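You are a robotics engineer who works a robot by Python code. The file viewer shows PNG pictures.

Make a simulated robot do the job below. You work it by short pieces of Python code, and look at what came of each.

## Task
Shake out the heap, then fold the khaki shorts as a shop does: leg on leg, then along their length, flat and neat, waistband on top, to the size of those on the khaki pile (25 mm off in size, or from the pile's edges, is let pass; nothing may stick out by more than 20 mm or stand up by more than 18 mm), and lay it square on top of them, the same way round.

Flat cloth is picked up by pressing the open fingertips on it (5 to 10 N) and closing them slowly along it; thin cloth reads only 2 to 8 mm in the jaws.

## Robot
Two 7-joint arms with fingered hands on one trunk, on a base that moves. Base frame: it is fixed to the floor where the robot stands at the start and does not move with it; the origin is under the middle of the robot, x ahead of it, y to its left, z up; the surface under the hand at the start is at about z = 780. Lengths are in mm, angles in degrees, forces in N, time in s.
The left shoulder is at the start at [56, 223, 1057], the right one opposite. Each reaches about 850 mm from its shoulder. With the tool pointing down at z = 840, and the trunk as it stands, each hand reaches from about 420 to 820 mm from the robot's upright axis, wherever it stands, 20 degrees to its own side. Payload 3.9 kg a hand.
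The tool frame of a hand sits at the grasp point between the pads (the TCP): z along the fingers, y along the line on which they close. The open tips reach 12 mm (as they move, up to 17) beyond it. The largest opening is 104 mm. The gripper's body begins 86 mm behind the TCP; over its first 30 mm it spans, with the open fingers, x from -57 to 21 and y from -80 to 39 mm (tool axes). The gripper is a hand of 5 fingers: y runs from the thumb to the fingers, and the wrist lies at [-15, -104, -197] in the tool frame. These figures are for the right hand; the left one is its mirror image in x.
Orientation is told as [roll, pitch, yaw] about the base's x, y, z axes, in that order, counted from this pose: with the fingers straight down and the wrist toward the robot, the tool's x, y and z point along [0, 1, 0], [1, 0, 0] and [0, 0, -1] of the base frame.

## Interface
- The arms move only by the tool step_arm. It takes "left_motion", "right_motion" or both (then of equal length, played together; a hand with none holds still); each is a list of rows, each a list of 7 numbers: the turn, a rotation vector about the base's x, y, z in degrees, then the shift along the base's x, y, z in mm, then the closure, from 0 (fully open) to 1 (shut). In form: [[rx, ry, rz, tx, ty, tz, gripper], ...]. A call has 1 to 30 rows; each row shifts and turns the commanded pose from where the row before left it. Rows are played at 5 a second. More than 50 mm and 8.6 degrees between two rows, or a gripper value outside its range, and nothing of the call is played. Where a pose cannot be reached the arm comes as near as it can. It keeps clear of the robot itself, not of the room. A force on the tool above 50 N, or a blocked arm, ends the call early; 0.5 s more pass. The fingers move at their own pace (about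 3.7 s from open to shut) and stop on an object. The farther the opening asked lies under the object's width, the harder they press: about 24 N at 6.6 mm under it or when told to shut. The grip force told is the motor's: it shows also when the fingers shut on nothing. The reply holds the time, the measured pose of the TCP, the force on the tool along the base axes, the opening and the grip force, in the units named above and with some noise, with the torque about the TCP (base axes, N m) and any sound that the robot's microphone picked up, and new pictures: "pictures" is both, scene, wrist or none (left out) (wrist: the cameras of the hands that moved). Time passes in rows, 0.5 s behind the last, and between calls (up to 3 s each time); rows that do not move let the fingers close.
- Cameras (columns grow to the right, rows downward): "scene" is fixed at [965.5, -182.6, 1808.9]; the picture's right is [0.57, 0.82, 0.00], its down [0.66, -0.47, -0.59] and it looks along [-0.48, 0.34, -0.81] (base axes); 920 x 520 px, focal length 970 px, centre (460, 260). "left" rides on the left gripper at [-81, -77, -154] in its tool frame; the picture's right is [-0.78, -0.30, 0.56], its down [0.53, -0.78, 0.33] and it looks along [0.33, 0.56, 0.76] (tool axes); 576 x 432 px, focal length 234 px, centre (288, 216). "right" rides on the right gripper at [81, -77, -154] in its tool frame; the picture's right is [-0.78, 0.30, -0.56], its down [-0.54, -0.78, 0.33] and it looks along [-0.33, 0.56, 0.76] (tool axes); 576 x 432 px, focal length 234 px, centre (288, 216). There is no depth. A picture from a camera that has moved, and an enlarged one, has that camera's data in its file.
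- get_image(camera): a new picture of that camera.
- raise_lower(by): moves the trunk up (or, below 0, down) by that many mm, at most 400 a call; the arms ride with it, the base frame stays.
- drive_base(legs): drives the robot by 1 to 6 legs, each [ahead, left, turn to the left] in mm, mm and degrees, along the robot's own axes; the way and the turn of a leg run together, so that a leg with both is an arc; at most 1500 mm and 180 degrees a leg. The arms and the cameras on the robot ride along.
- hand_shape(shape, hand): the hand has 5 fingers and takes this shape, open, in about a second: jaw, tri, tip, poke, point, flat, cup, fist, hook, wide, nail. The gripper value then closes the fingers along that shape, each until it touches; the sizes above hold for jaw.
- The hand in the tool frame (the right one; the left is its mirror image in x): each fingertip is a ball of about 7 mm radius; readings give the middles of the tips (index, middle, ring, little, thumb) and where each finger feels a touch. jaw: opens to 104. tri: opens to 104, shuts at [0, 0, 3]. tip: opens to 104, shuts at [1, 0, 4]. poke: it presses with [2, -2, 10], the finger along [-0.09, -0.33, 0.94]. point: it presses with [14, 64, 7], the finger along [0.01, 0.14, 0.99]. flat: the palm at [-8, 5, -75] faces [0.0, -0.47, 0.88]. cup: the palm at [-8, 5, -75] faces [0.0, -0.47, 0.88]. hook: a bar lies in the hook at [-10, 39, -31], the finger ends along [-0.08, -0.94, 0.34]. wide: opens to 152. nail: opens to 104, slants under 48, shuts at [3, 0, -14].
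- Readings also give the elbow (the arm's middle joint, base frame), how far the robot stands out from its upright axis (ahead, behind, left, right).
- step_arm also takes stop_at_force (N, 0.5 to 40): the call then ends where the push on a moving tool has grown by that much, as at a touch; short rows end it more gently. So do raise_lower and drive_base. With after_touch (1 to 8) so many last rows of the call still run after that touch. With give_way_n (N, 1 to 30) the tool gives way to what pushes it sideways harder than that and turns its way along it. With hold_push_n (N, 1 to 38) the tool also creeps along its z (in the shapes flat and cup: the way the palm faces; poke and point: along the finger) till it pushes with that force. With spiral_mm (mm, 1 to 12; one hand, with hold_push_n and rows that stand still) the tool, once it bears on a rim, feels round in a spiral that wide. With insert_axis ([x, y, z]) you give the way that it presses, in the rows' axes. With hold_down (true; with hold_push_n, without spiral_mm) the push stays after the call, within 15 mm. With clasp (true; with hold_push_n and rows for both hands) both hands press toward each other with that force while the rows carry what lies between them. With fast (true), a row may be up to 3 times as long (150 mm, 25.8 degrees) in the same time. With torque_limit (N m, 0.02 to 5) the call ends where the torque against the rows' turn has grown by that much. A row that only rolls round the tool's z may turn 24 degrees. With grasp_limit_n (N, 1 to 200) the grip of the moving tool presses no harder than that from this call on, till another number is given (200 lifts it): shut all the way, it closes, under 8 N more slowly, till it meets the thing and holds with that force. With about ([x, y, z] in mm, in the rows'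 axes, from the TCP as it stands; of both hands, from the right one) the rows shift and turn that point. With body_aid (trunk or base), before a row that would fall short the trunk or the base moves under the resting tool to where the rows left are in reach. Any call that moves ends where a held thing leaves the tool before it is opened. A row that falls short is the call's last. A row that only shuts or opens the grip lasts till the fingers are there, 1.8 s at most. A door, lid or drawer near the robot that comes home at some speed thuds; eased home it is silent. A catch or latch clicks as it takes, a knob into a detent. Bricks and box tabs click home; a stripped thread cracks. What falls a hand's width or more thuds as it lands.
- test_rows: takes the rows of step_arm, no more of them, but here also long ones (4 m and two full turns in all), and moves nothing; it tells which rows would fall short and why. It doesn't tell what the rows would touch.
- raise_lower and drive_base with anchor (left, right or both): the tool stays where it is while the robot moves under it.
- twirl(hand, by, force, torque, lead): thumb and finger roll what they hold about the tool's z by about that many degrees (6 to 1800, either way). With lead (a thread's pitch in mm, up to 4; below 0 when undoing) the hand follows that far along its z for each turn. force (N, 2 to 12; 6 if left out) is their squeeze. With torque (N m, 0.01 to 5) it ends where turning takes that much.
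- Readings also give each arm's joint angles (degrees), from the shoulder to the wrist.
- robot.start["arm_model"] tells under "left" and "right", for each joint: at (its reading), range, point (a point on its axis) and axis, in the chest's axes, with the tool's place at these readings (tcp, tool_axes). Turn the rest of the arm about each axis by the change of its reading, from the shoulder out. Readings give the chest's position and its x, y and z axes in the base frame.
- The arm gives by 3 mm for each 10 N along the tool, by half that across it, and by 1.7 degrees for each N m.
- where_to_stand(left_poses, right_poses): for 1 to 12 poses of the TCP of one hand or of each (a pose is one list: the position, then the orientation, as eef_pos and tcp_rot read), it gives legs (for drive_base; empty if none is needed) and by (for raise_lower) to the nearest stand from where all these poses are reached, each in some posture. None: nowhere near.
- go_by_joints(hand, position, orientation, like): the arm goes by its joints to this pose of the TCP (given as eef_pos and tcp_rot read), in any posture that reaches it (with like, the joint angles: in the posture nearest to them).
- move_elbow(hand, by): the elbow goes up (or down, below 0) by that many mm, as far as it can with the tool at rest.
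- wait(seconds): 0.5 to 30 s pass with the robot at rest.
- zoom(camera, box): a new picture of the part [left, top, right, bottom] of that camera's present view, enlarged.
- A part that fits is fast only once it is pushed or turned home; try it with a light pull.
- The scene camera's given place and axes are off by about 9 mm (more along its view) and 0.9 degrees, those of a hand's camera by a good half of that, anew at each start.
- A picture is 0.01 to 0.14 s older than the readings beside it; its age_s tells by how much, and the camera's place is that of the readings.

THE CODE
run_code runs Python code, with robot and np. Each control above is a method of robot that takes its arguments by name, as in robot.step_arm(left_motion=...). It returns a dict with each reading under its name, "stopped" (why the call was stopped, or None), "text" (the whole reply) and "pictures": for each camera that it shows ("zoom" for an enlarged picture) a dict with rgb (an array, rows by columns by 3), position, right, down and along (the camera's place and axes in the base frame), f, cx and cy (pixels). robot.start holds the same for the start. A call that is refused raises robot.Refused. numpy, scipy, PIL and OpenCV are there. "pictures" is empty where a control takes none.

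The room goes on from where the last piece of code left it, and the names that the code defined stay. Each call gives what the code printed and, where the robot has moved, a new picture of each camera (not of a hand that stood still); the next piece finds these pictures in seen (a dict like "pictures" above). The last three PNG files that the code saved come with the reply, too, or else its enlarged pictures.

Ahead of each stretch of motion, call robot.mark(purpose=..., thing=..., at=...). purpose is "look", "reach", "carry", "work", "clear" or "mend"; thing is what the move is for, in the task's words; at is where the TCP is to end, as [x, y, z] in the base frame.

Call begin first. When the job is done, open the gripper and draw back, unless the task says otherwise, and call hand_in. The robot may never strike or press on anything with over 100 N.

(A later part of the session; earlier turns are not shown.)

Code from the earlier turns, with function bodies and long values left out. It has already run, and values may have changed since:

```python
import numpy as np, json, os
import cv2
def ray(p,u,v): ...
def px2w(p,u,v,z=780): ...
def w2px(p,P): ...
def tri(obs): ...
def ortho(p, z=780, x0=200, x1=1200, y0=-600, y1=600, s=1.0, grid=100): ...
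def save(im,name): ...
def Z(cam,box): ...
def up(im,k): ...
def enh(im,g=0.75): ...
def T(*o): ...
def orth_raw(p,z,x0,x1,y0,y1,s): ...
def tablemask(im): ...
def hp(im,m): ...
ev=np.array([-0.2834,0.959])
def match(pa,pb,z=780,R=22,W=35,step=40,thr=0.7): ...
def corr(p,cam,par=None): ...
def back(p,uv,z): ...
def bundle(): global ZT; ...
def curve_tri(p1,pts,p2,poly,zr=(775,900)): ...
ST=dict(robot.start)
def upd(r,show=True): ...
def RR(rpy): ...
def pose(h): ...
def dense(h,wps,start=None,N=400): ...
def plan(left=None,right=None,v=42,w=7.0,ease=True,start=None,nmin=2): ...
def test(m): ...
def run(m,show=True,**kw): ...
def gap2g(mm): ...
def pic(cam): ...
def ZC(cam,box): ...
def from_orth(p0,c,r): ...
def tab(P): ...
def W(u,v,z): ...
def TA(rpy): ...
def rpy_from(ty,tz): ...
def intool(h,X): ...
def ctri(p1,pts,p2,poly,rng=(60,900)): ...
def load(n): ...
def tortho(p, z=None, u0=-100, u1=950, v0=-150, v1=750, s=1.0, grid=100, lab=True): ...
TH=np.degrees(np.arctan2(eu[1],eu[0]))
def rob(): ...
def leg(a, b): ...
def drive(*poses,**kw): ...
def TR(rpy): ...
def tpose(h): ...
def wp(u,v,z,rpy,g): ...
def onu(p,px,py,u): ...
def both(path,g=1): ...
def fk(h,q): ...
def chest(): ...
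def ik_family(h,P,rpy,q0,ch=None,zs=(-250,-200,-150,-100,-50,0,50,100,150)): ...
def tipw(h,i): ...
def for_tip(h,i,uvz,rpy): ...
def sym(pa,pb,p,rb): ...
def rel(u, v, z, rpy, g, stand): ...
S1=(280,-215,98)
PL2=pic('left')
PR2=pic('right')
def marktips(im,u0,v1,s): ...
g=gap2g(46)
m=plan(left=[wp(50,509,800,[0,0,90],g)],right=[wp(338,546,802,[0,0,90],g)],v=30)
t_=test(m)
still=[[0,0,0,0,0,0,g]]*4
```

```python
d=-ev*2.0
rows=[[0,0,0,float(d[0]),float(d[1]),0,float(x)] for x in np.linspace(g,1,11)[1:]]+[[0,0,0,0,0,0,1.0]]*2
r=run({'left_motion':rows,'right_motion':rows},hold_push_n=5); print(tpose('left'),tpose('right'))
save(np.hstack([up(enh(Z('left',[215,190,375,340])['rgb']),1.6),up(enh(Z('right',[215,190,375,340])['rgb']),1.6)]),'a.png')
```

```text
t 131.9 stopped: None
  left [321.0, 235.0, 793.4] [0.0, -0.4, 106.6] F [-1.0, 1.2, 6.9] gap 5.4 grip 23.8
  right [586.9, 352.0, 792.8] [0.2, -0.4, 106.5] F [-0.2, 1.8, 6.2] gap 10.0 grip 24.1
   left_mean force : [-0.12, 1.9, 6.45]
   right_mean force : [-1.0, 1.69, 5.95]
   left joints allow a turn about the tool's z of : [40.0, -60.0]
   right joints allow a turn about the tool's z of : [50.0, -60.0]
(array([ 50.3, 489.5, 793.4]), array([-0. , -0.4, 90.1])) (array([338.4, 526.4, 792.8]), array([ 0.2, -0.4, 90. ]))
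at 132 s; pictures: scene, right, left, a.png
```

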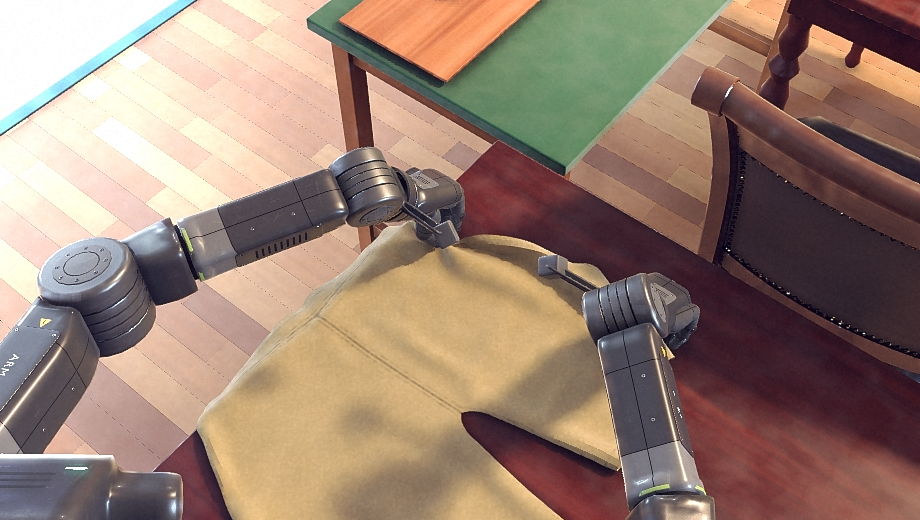

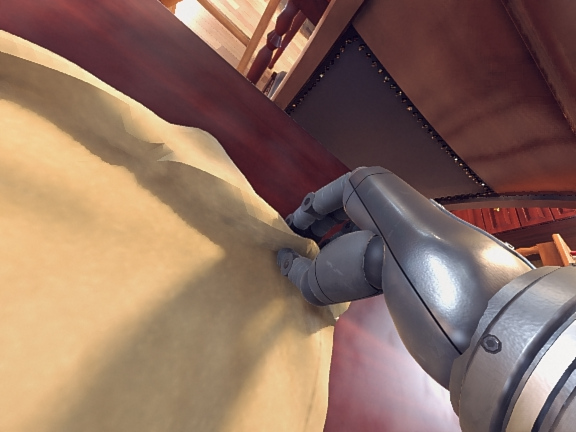

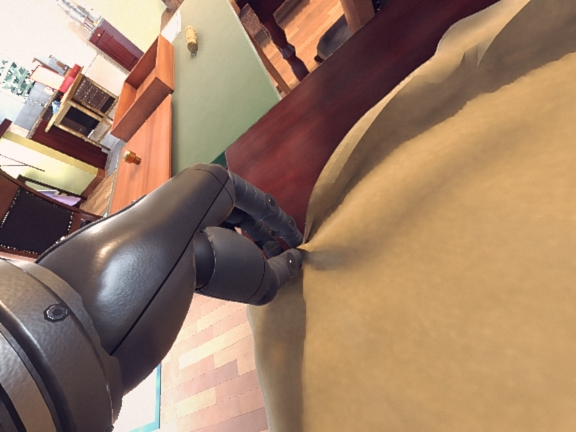

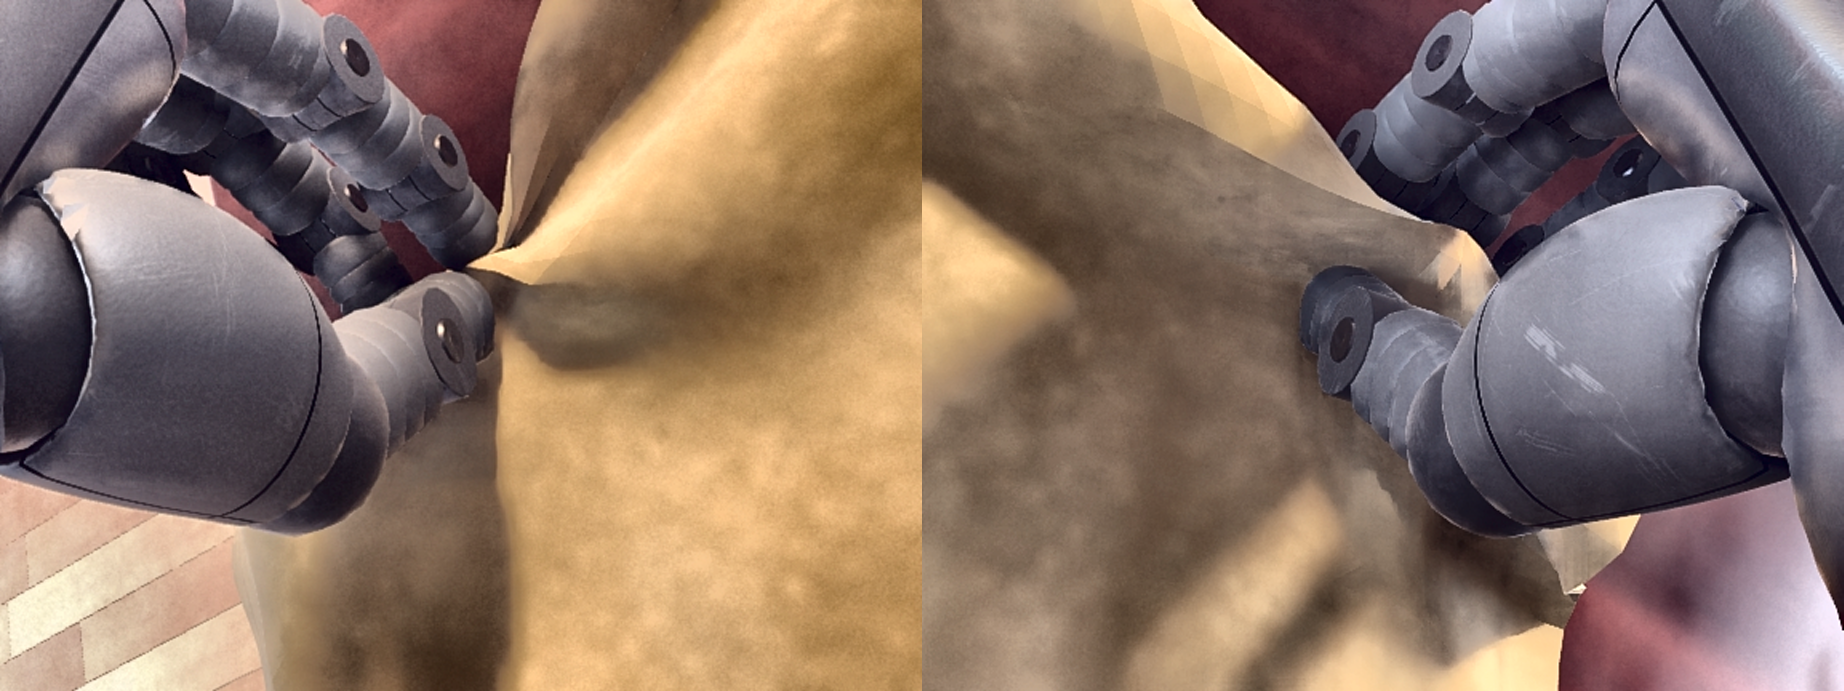

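```python
sc=pic('scene'); old=corr(load(sorted(f for f in os.listdir('pics') if f.endswith('scene.png') and int(f[:3])<160)[-1][:-4]),'scene')
save(np.hstack([tortho(p,787,-100,560,-30,680,1.3,50) for p in(old,sc)]),'a.png')
save(up(enh(Z('scene',[150,210,450,470])['rgb']),1.5),'b.png')
```

```text
at 133 s; pictures: a.png, b.png
```

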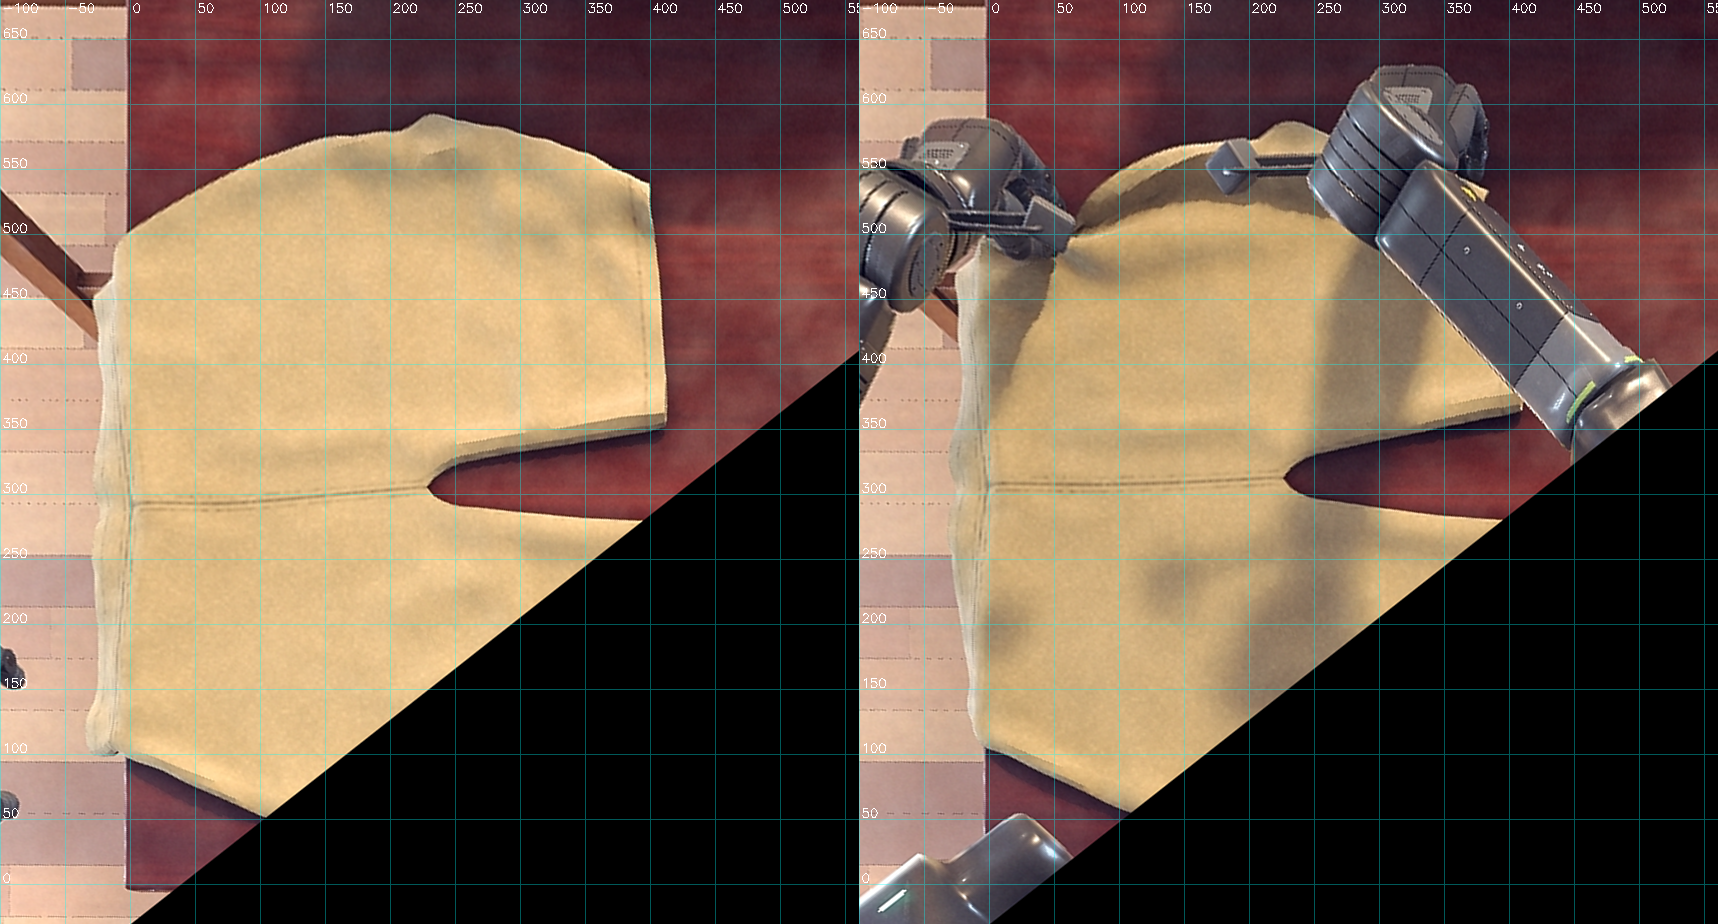

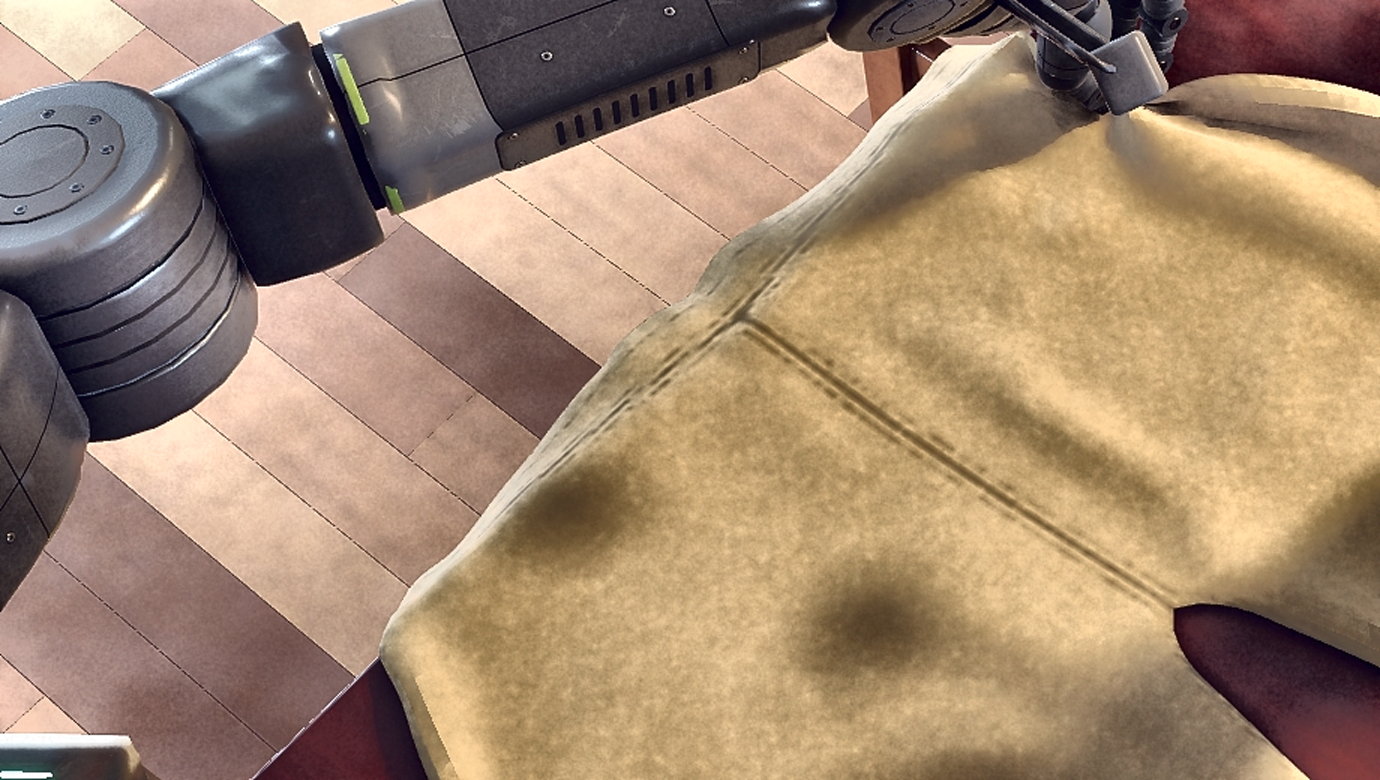

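```python
m=plan(left=[wp(50,480,820,[0,-6,90],1),wp(51,455,865,[0,-22,90],1),wp(52,412,898,[0,-42,90],1)],
       right=[wp(338,517,822,[0,-6,90],1),wp(339,490,872,[0,-22,90],1),wp(341,435,912,[0,-42,90],1)],v=20,w=5); t_=test(m); print(len(m['left_motion']),t_)
robot.mark(purpose='work',thing='fold the khaki shorts leg on leg',at=W(346,110,815).round().tolist())
if 'every row is in reach' in t_: r=run(m)
print(tpose('left'),tpose('right'))
```

```text
10 {'every row is in reach': ''}
t 135.2 stopped: None
  left [345.3, 159.9, 894.0] [0.3, -41.7, 106.0] F [-0.6, 0.0, 0.6] gap 0.0 grip 23.8
  right [615.3, 265.0, 909.1] [0.1, -41.7, 106.4] F [-1.8, 0.1, 0.5] gap 3.1 grip 24.4
   left joints allow a turn about the tool's z of : [70.0, -130.0]
   right joints allow a turn about the tool's z of : [60.0, -80.0]
(array([ 52.3, 410.6, 894. ]), array([  0.3, -41.7,  89.5])) (array([341. , 434.9, 909.1]), array([  0.1, -41.7,  89.9]))
at 135 s; pictures: scene, right, left
```

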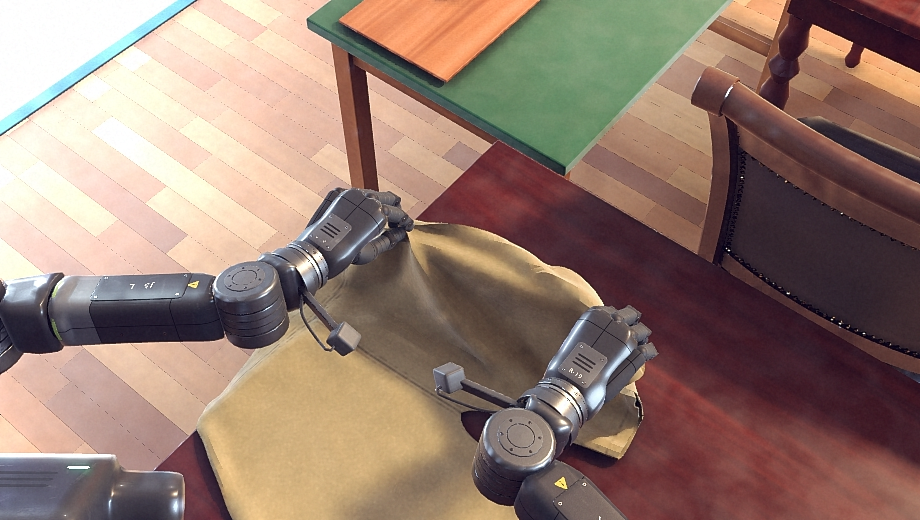

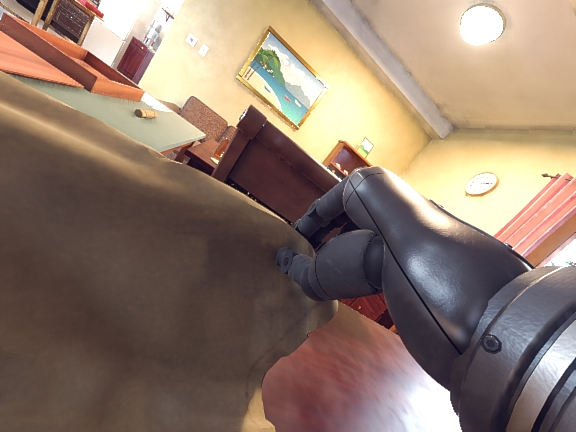

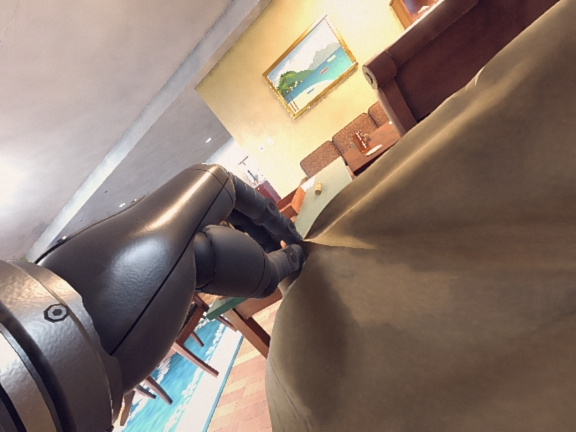

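```python
save(up(enh(Z('scene',[540,290,720,470])['rgb']),1.5),'a.png')
save(np.hstack([up(enh(Z('left',[240,190,380,330])['rgb']),1.6),up(enh(Z('right',[200,230,400,432])['rgb']),1.6)]),'b.png')
save(up(enh(Z('scene',[330,170,620,330])['rgb']),1.5),'c.png')
```

```text
at 136 s; pictures: a.png, b.png, c.png
```

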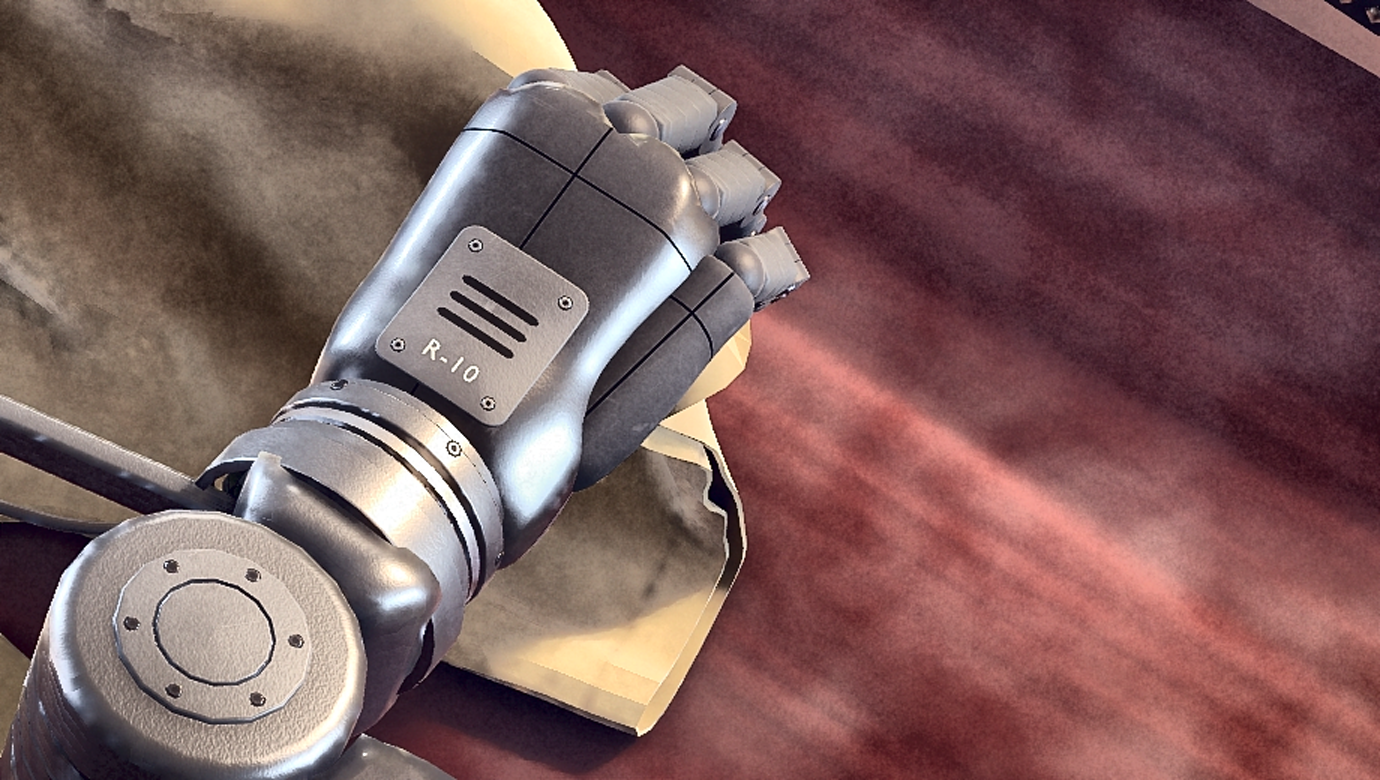

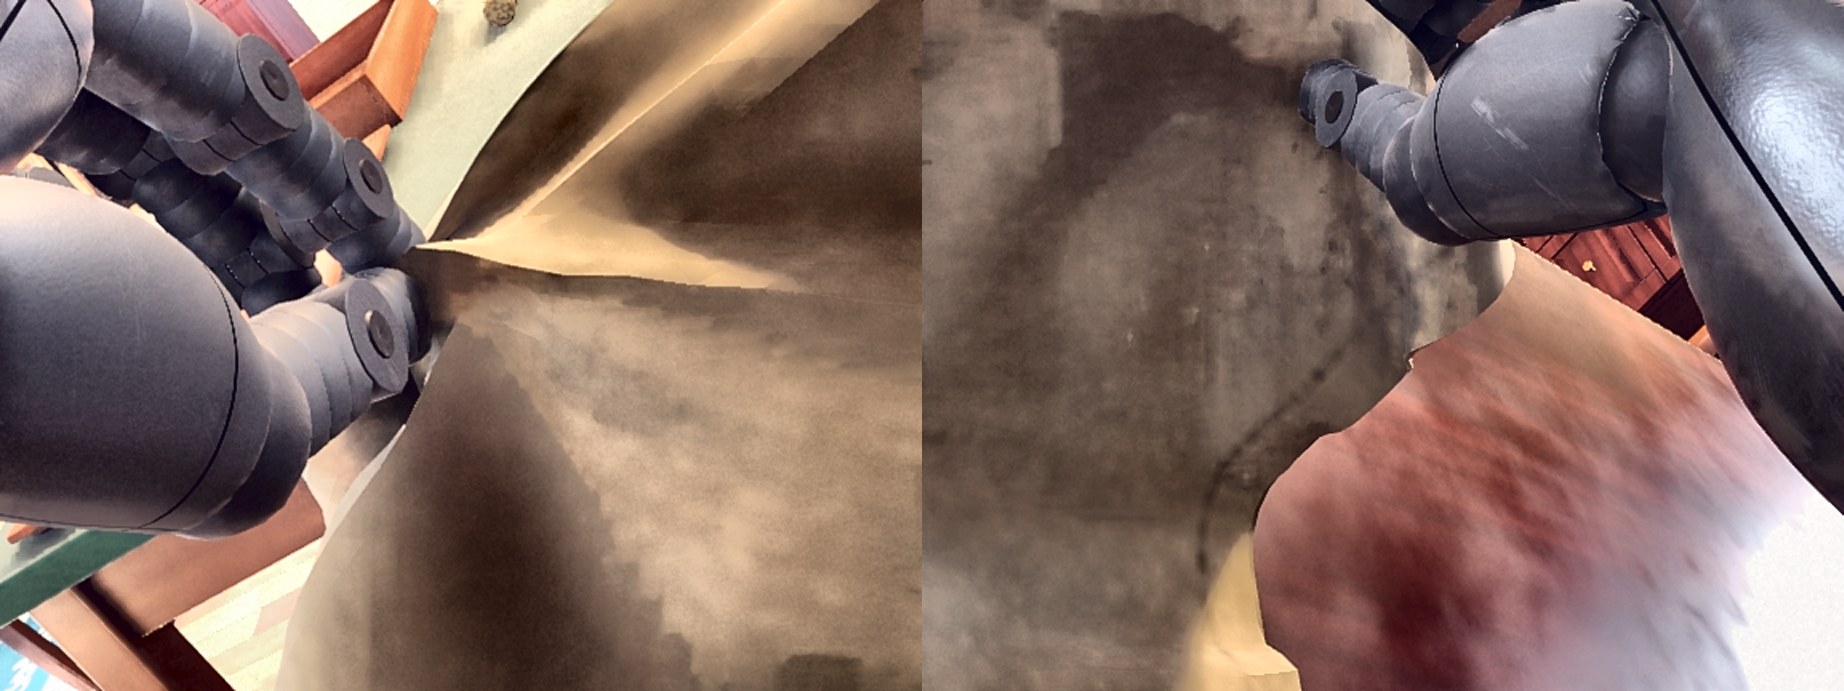

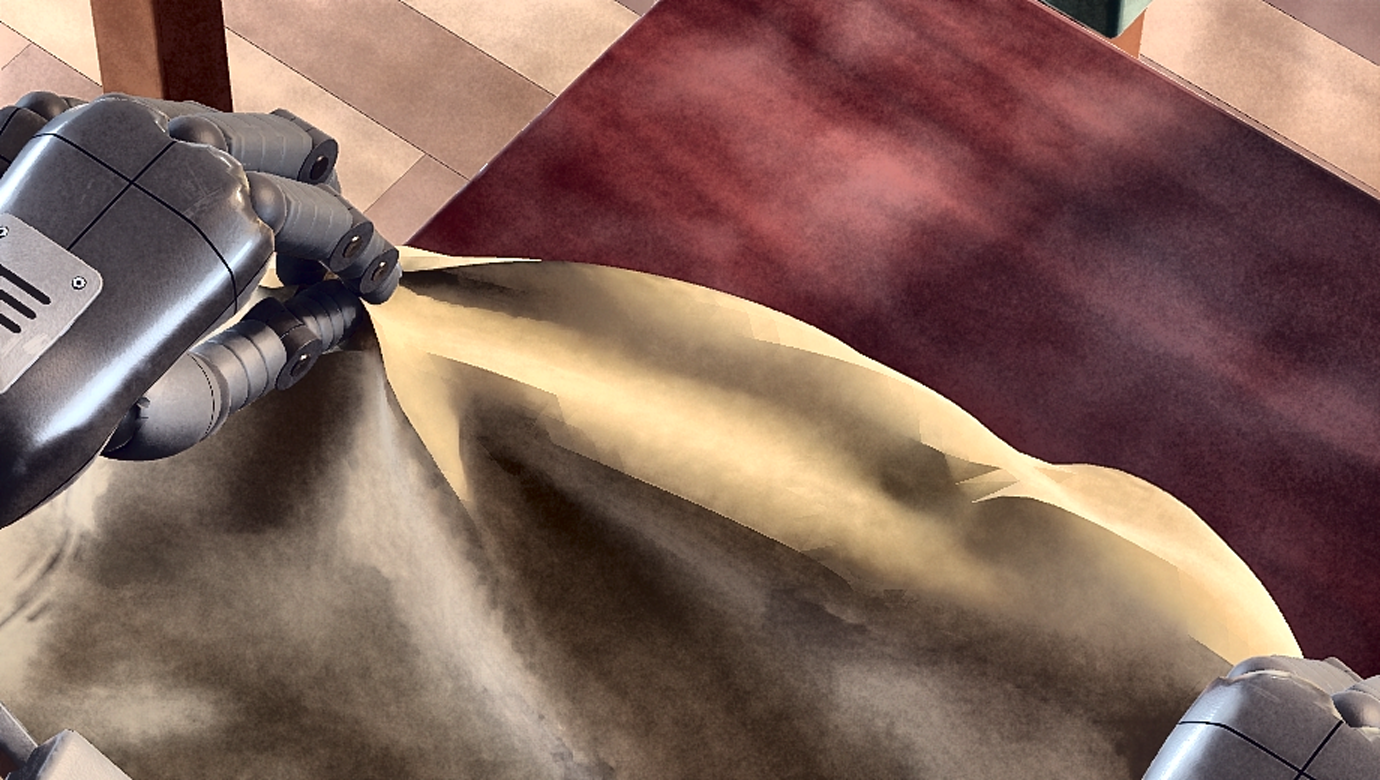

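```python
rb=rob()
robot.mark(purpose='work',thing='fold the khaki shorts leg on leg',at=W(346,110,815).round().tolist())
r=drive((rb[0]+1,rb[1]-190,rb[2])); print(tpose('left'),tpose('right'))
save(up(enh(Z('scene',[150,220,700,520])['rgb']),1.6),'a.png')
```

```text
legs [[-188.3, 25.6, 0.0]]
t 137.9 stopped: None
  left [398.3, -22.7, 895.0] [0.3, -41.7, 106.1] F [-0.8, -0.1, 0.6] gap 0.0 grip 24.3
  right [668.3, 82.1, 909.8] [0.1, -41.7, 106.5] F [-1.3, -0.1, 0.5] gap 2.5 grip 23.6
robot (table frame) [ 276.6 -408.7   98. ]
(array([ 51.4, 220.5, 895. ]), array([  0.3, -41.7,  89.6])) (array([340. , 244.5, 909.8]), array([  0.1, -41.7,  90. ]))
at 138 s; pictures: scene, right, left, a.png
```

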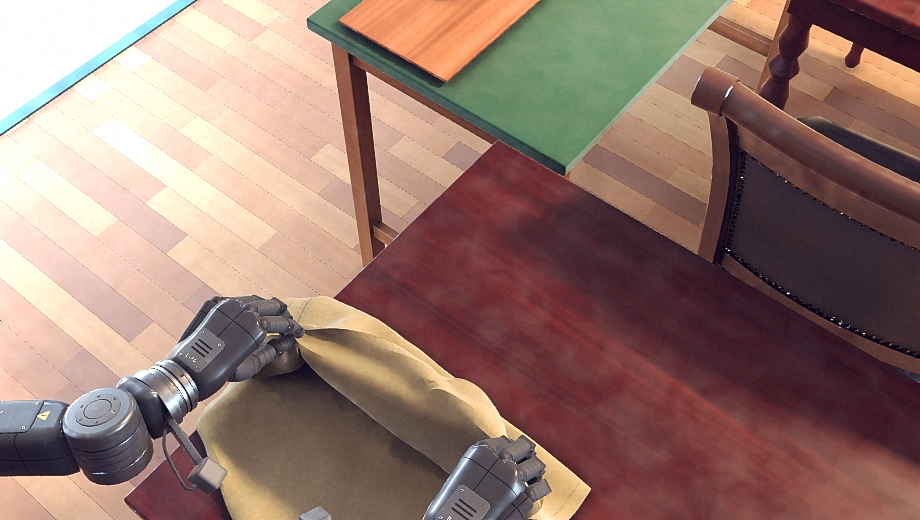

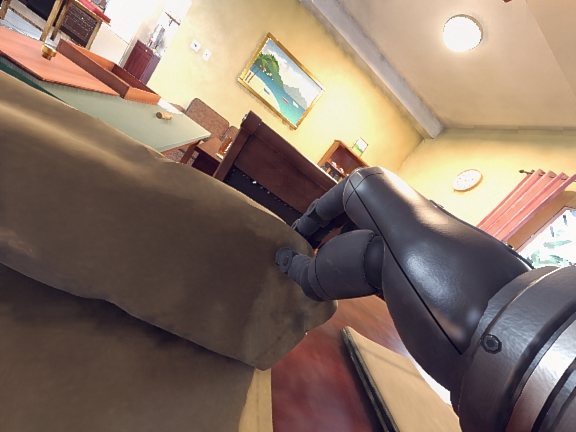

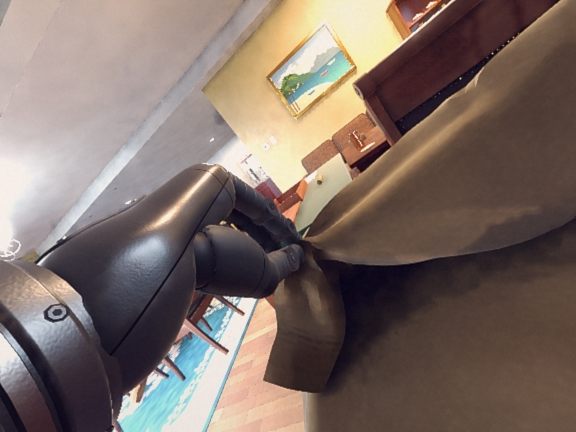

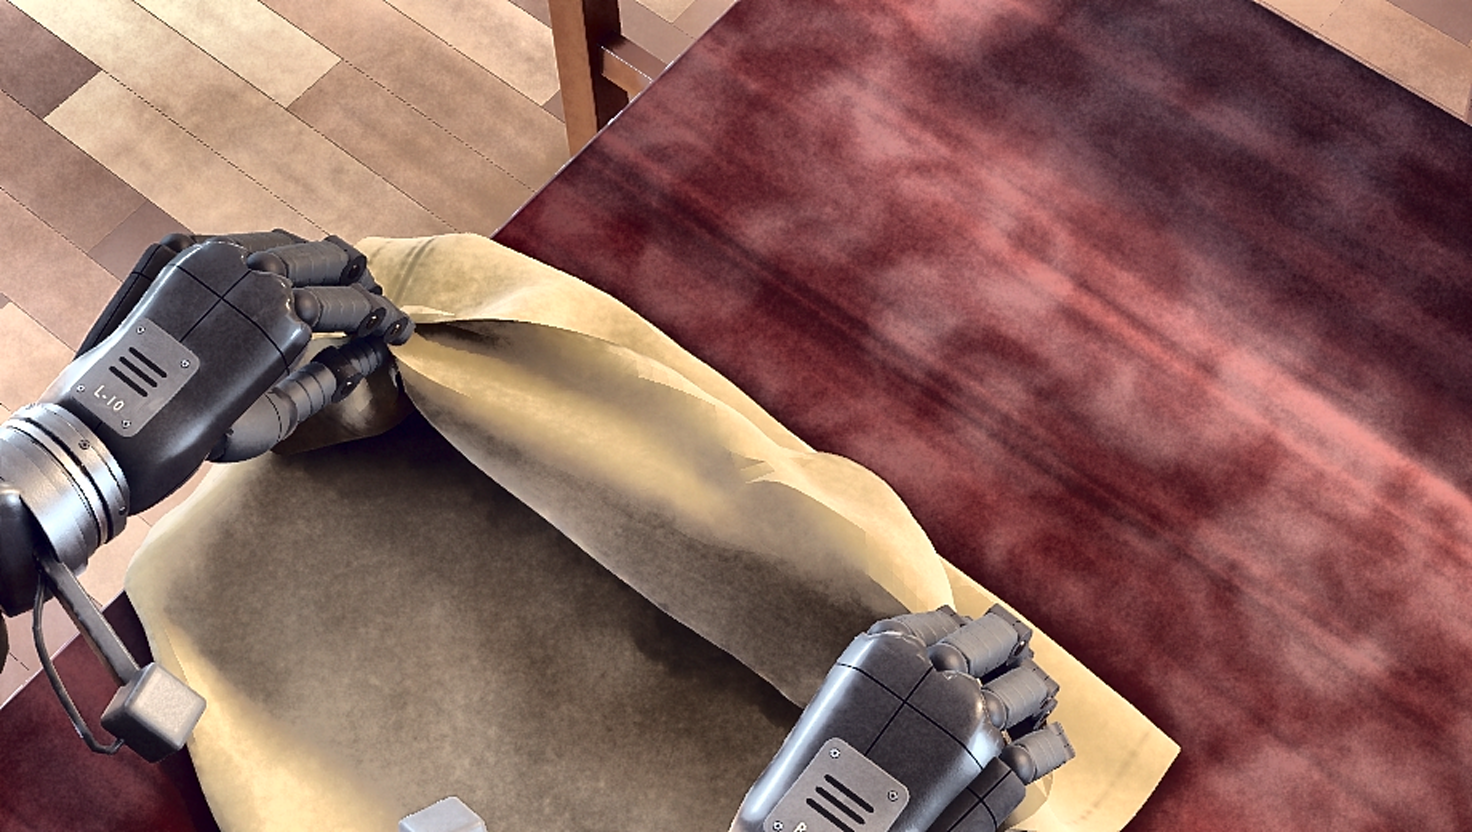

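```python
m=plan(left=[wp(52,170,868,[0,-52,90],1),wp(52,142,832,[0,-58,90],1),wp(52,136,812,[0,-58,90],1)],
       right=[wp(343,165,885,[0,-52,90],1),wp(346,118,838,[0,-58,90],1),wp(346,110,815,[0,-58,90],1)],v=24,w=5); t_=test(m); print(len(m['left_motion']),t_)
if 'every row is in reach' in t_: r=run(m)
print(tpose('left'),tpose('right'))
save(up(enh(Z('scene',[120,260,620,520])['rgb']),1.6),'a.png')
```

```text
9 {'every row is in reach': ''}
t 140.6 stopped: None
  left [424.1, -104.1, 811.6] [0.0, -58.3, 106.4] F [0.2, 0.0, 1.6] gap 0.0 grip 24.5
  right [711.7, -45.9, 814.9] [-0.2, -58.0, 106.9] F [-4.1, 0.6, 0.9] gap 2.5 grip 23.6
   left joints allow a turn about the tool's z of : [110.0, -160.0]
   right joints allow a turn about the tool's z of : [110.0, -310.0]
(array([ 53.1, 135.1, 811.6]), array([ -0. , -58.3,  89.9])) (array([345.4, 109.4, 814.9]), array([ -0.2, -58. ,  90.4]))
at 141 s; pictures: scene, right, left, a.png
```

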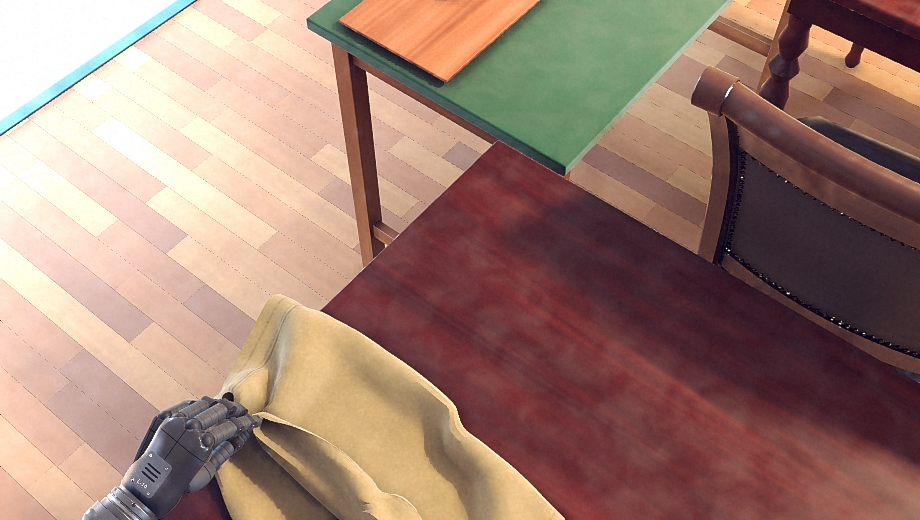

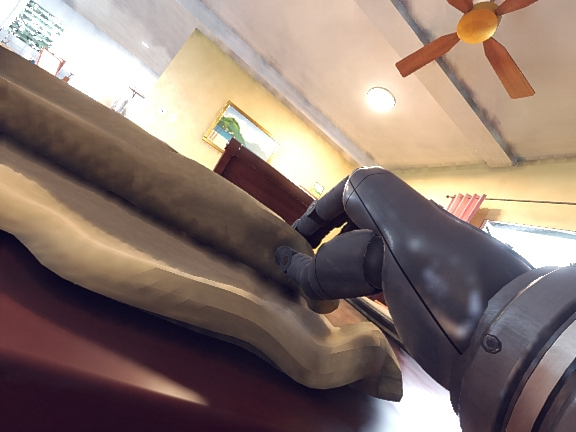

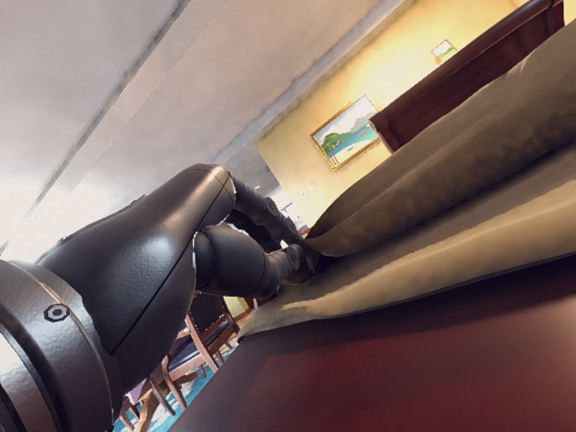

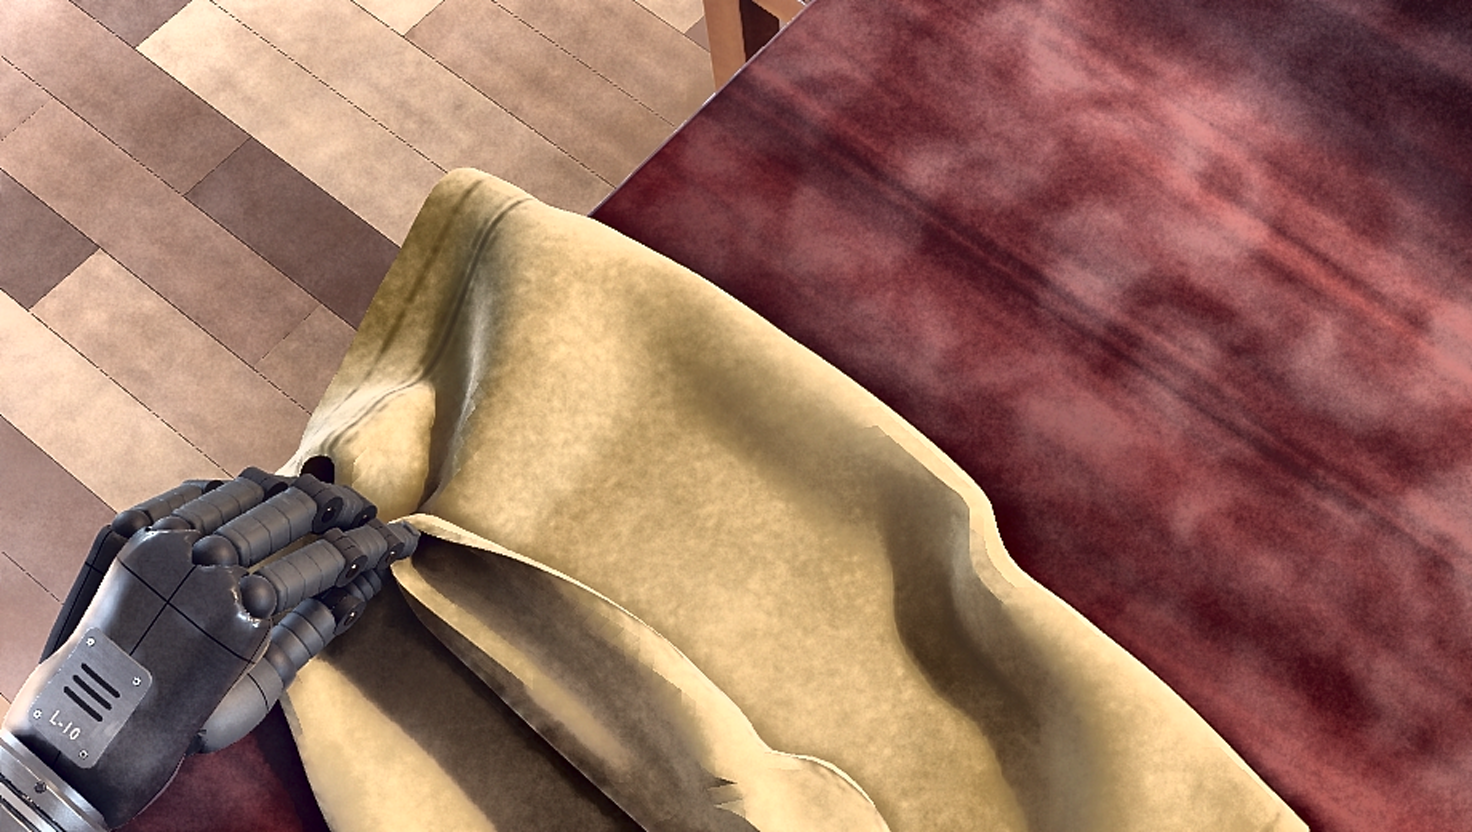

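```python
g=gap2g(40)
def rel_rows(h,u,v,z,uu):
    return [wp(u,v+8,z+16,[0,-58,90],g),wp(u,v-45,z+16,[0,-56,90],g),wp(u,v-85,z+45,[0,-40,90],g),wp(uu,110,985,[0,0,90],gap2g(55))]
Lw=rel_rows('left',53,135,812,40); Rw=rel_rows('right',345,109,815,370)
m1=plan(left=Lw[:1],right=Rw[:1],nmin=7,ease=False)
st={h:(w_[0][0],w_[0][1],g) for h,w_ in(('left',Lw),('right',Rw))}
m2=plan(left=Lw[1:],right=Rw[1:],start=st,v=30,w=7)
m={k:m1[k]+m2[k] for k in m1}; t_=test(m); print(len(m['left_motion']),t_)
robot.mark(purpose='clear',thing='khaki shorts, folded leg on leg',at=W(370,110,985).round().tolist())
if 'every row is in reach' in t_: r=run(m)
PL3=pic('left'); PR3=pic('right')
save(np.hstack([tortho(p,795,-100,480,-40,380,1.6,50) for p in(PL3,PR3)]),'a.png')
```

```text
18 {'right hand would fall short': 'row 12, 13, 14, 15, 16 (row 12: joint 4 at its end (1 is at the shoulder); short by 17.0 mm and 7.0 degrees; another posture of the arm reaches the last pose; with body_aid the robot looks for a place from which the rows are in reach)'}
at 144 s; pictures: scene, a.png
```

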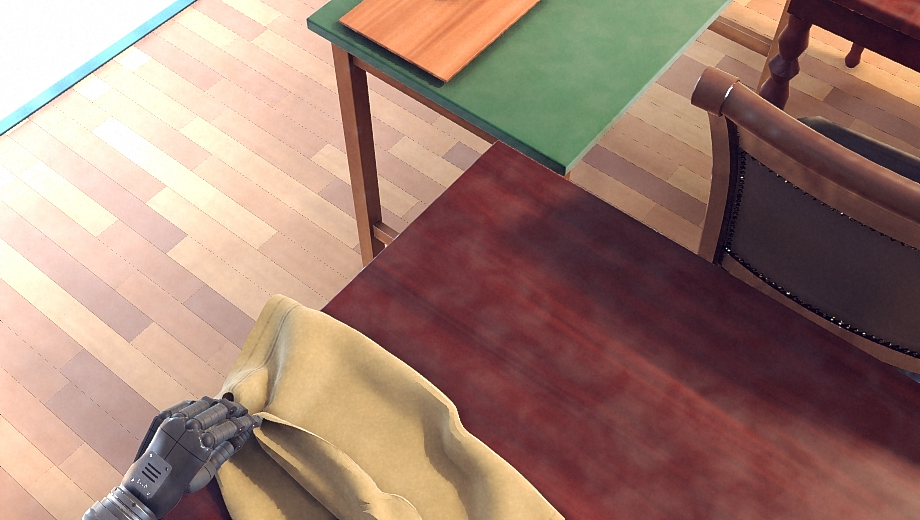

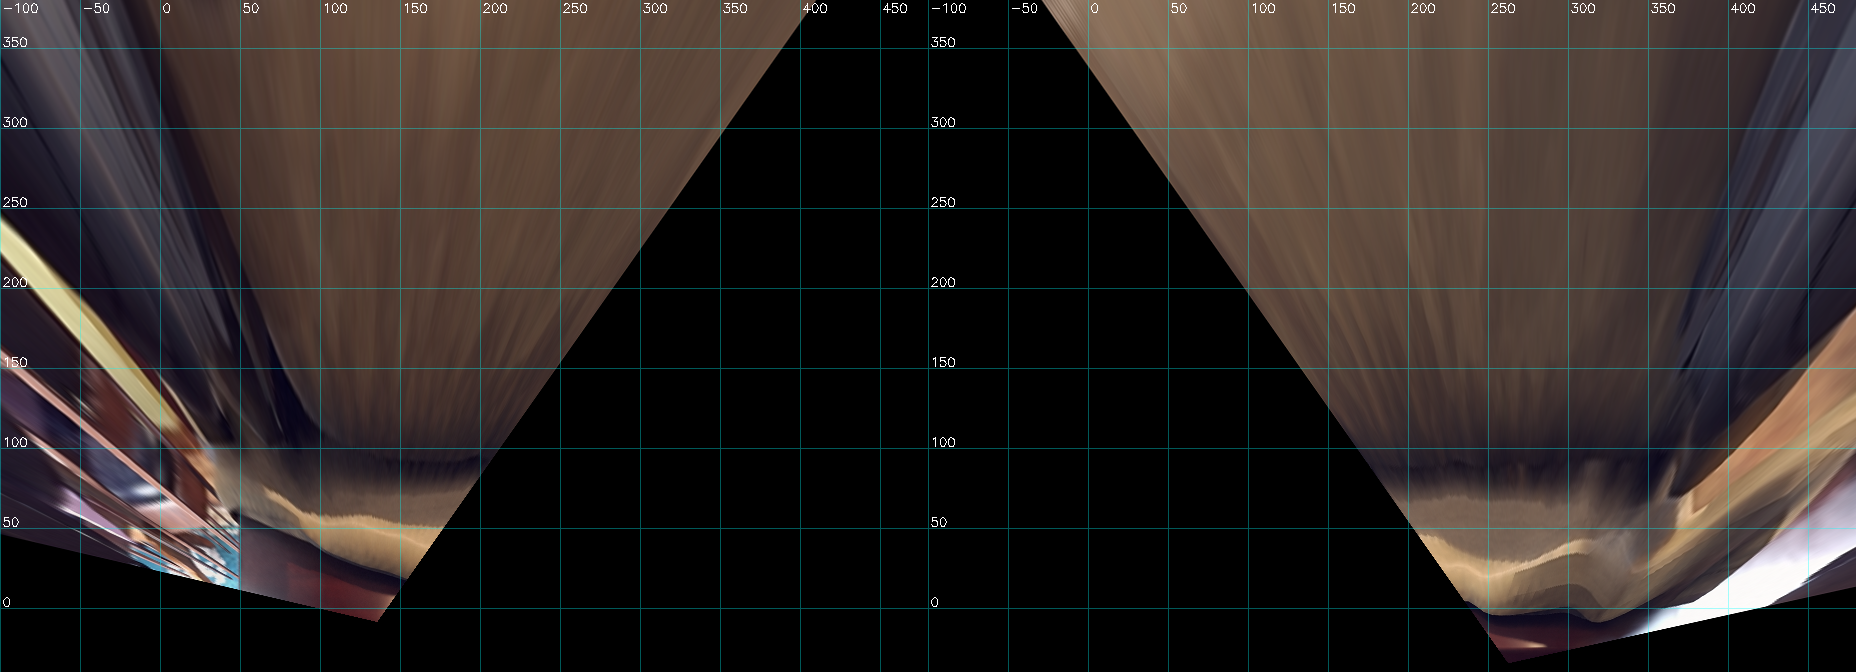

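```python
t_=test(m1); print(t_); assert 'every row is in reach' in t_
robot.mark(purpose='clear',thing='khaki shorts, folded leg on leg',at=W(370,90,985).round().tolist())
r=run(m1,show=False); print(ST['left_finger_gap'],ST['right_finger_gap'])
rb=rob(); r=drive((rb[0],rb[1]-105,rb[2]))
m=plan(left=[wp(48,35,900,[0,-38,90],g),wp(40,95,985,[0,0,90],gap2g(55))],right=[wp(352,15,900,[0,-38,90],g),wp(370,85,985,[0,0,90],gap2g(55))],v=36,w=7); t_=test(m); print(t_)
if 'every row is in reach' in t_: r=run(m)
PL3=pic('left'); PR3=pic('right')
save(np.hstack([tortho(p,795,-100,480,-40,380,1.6,50) for p in(PL3,PR3)]),'a.png')
```

```text
{'every row is in reach': ''}
37.6 39.4
legs [[-104.0, 14.7, 0.0]]
t 150.7 stopped: None
  left [448.0, -195.8, 827.4] [0.1, -57.7, 106.7] F [-2.3, -0.8, 1.2] gap 37.6 grip 0.1
  right [737.1, -137.1, 830.7] [0.2, -58.1, 106.0] F [-1.5, 0.7, 1.2] gap 39.8 grip 0.2
robot (table frame) [ 276.6 -511.2   97.9]
{'every row is in reach': ''}
t 153.2 stopped: None
  left [423.3, -146.1, 985.9] [0.1, -0.1, 106.2] F [-0.3, 0.3, -0.3] gap 54.1 grip 0.1
  right [742.9, -63.1, 985.8] [0.2, 0.1, 106.4] F [-0.4, 0.0, 0.1] gap 54.3 grip 0.0
   left joints allow a turn about the tool's z of : [90.0, -110.0]
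   right joints allow a turn about the tool's z of : [120.0, -130.0]
at 153 s; pictures: scene, right, left, a.png
```

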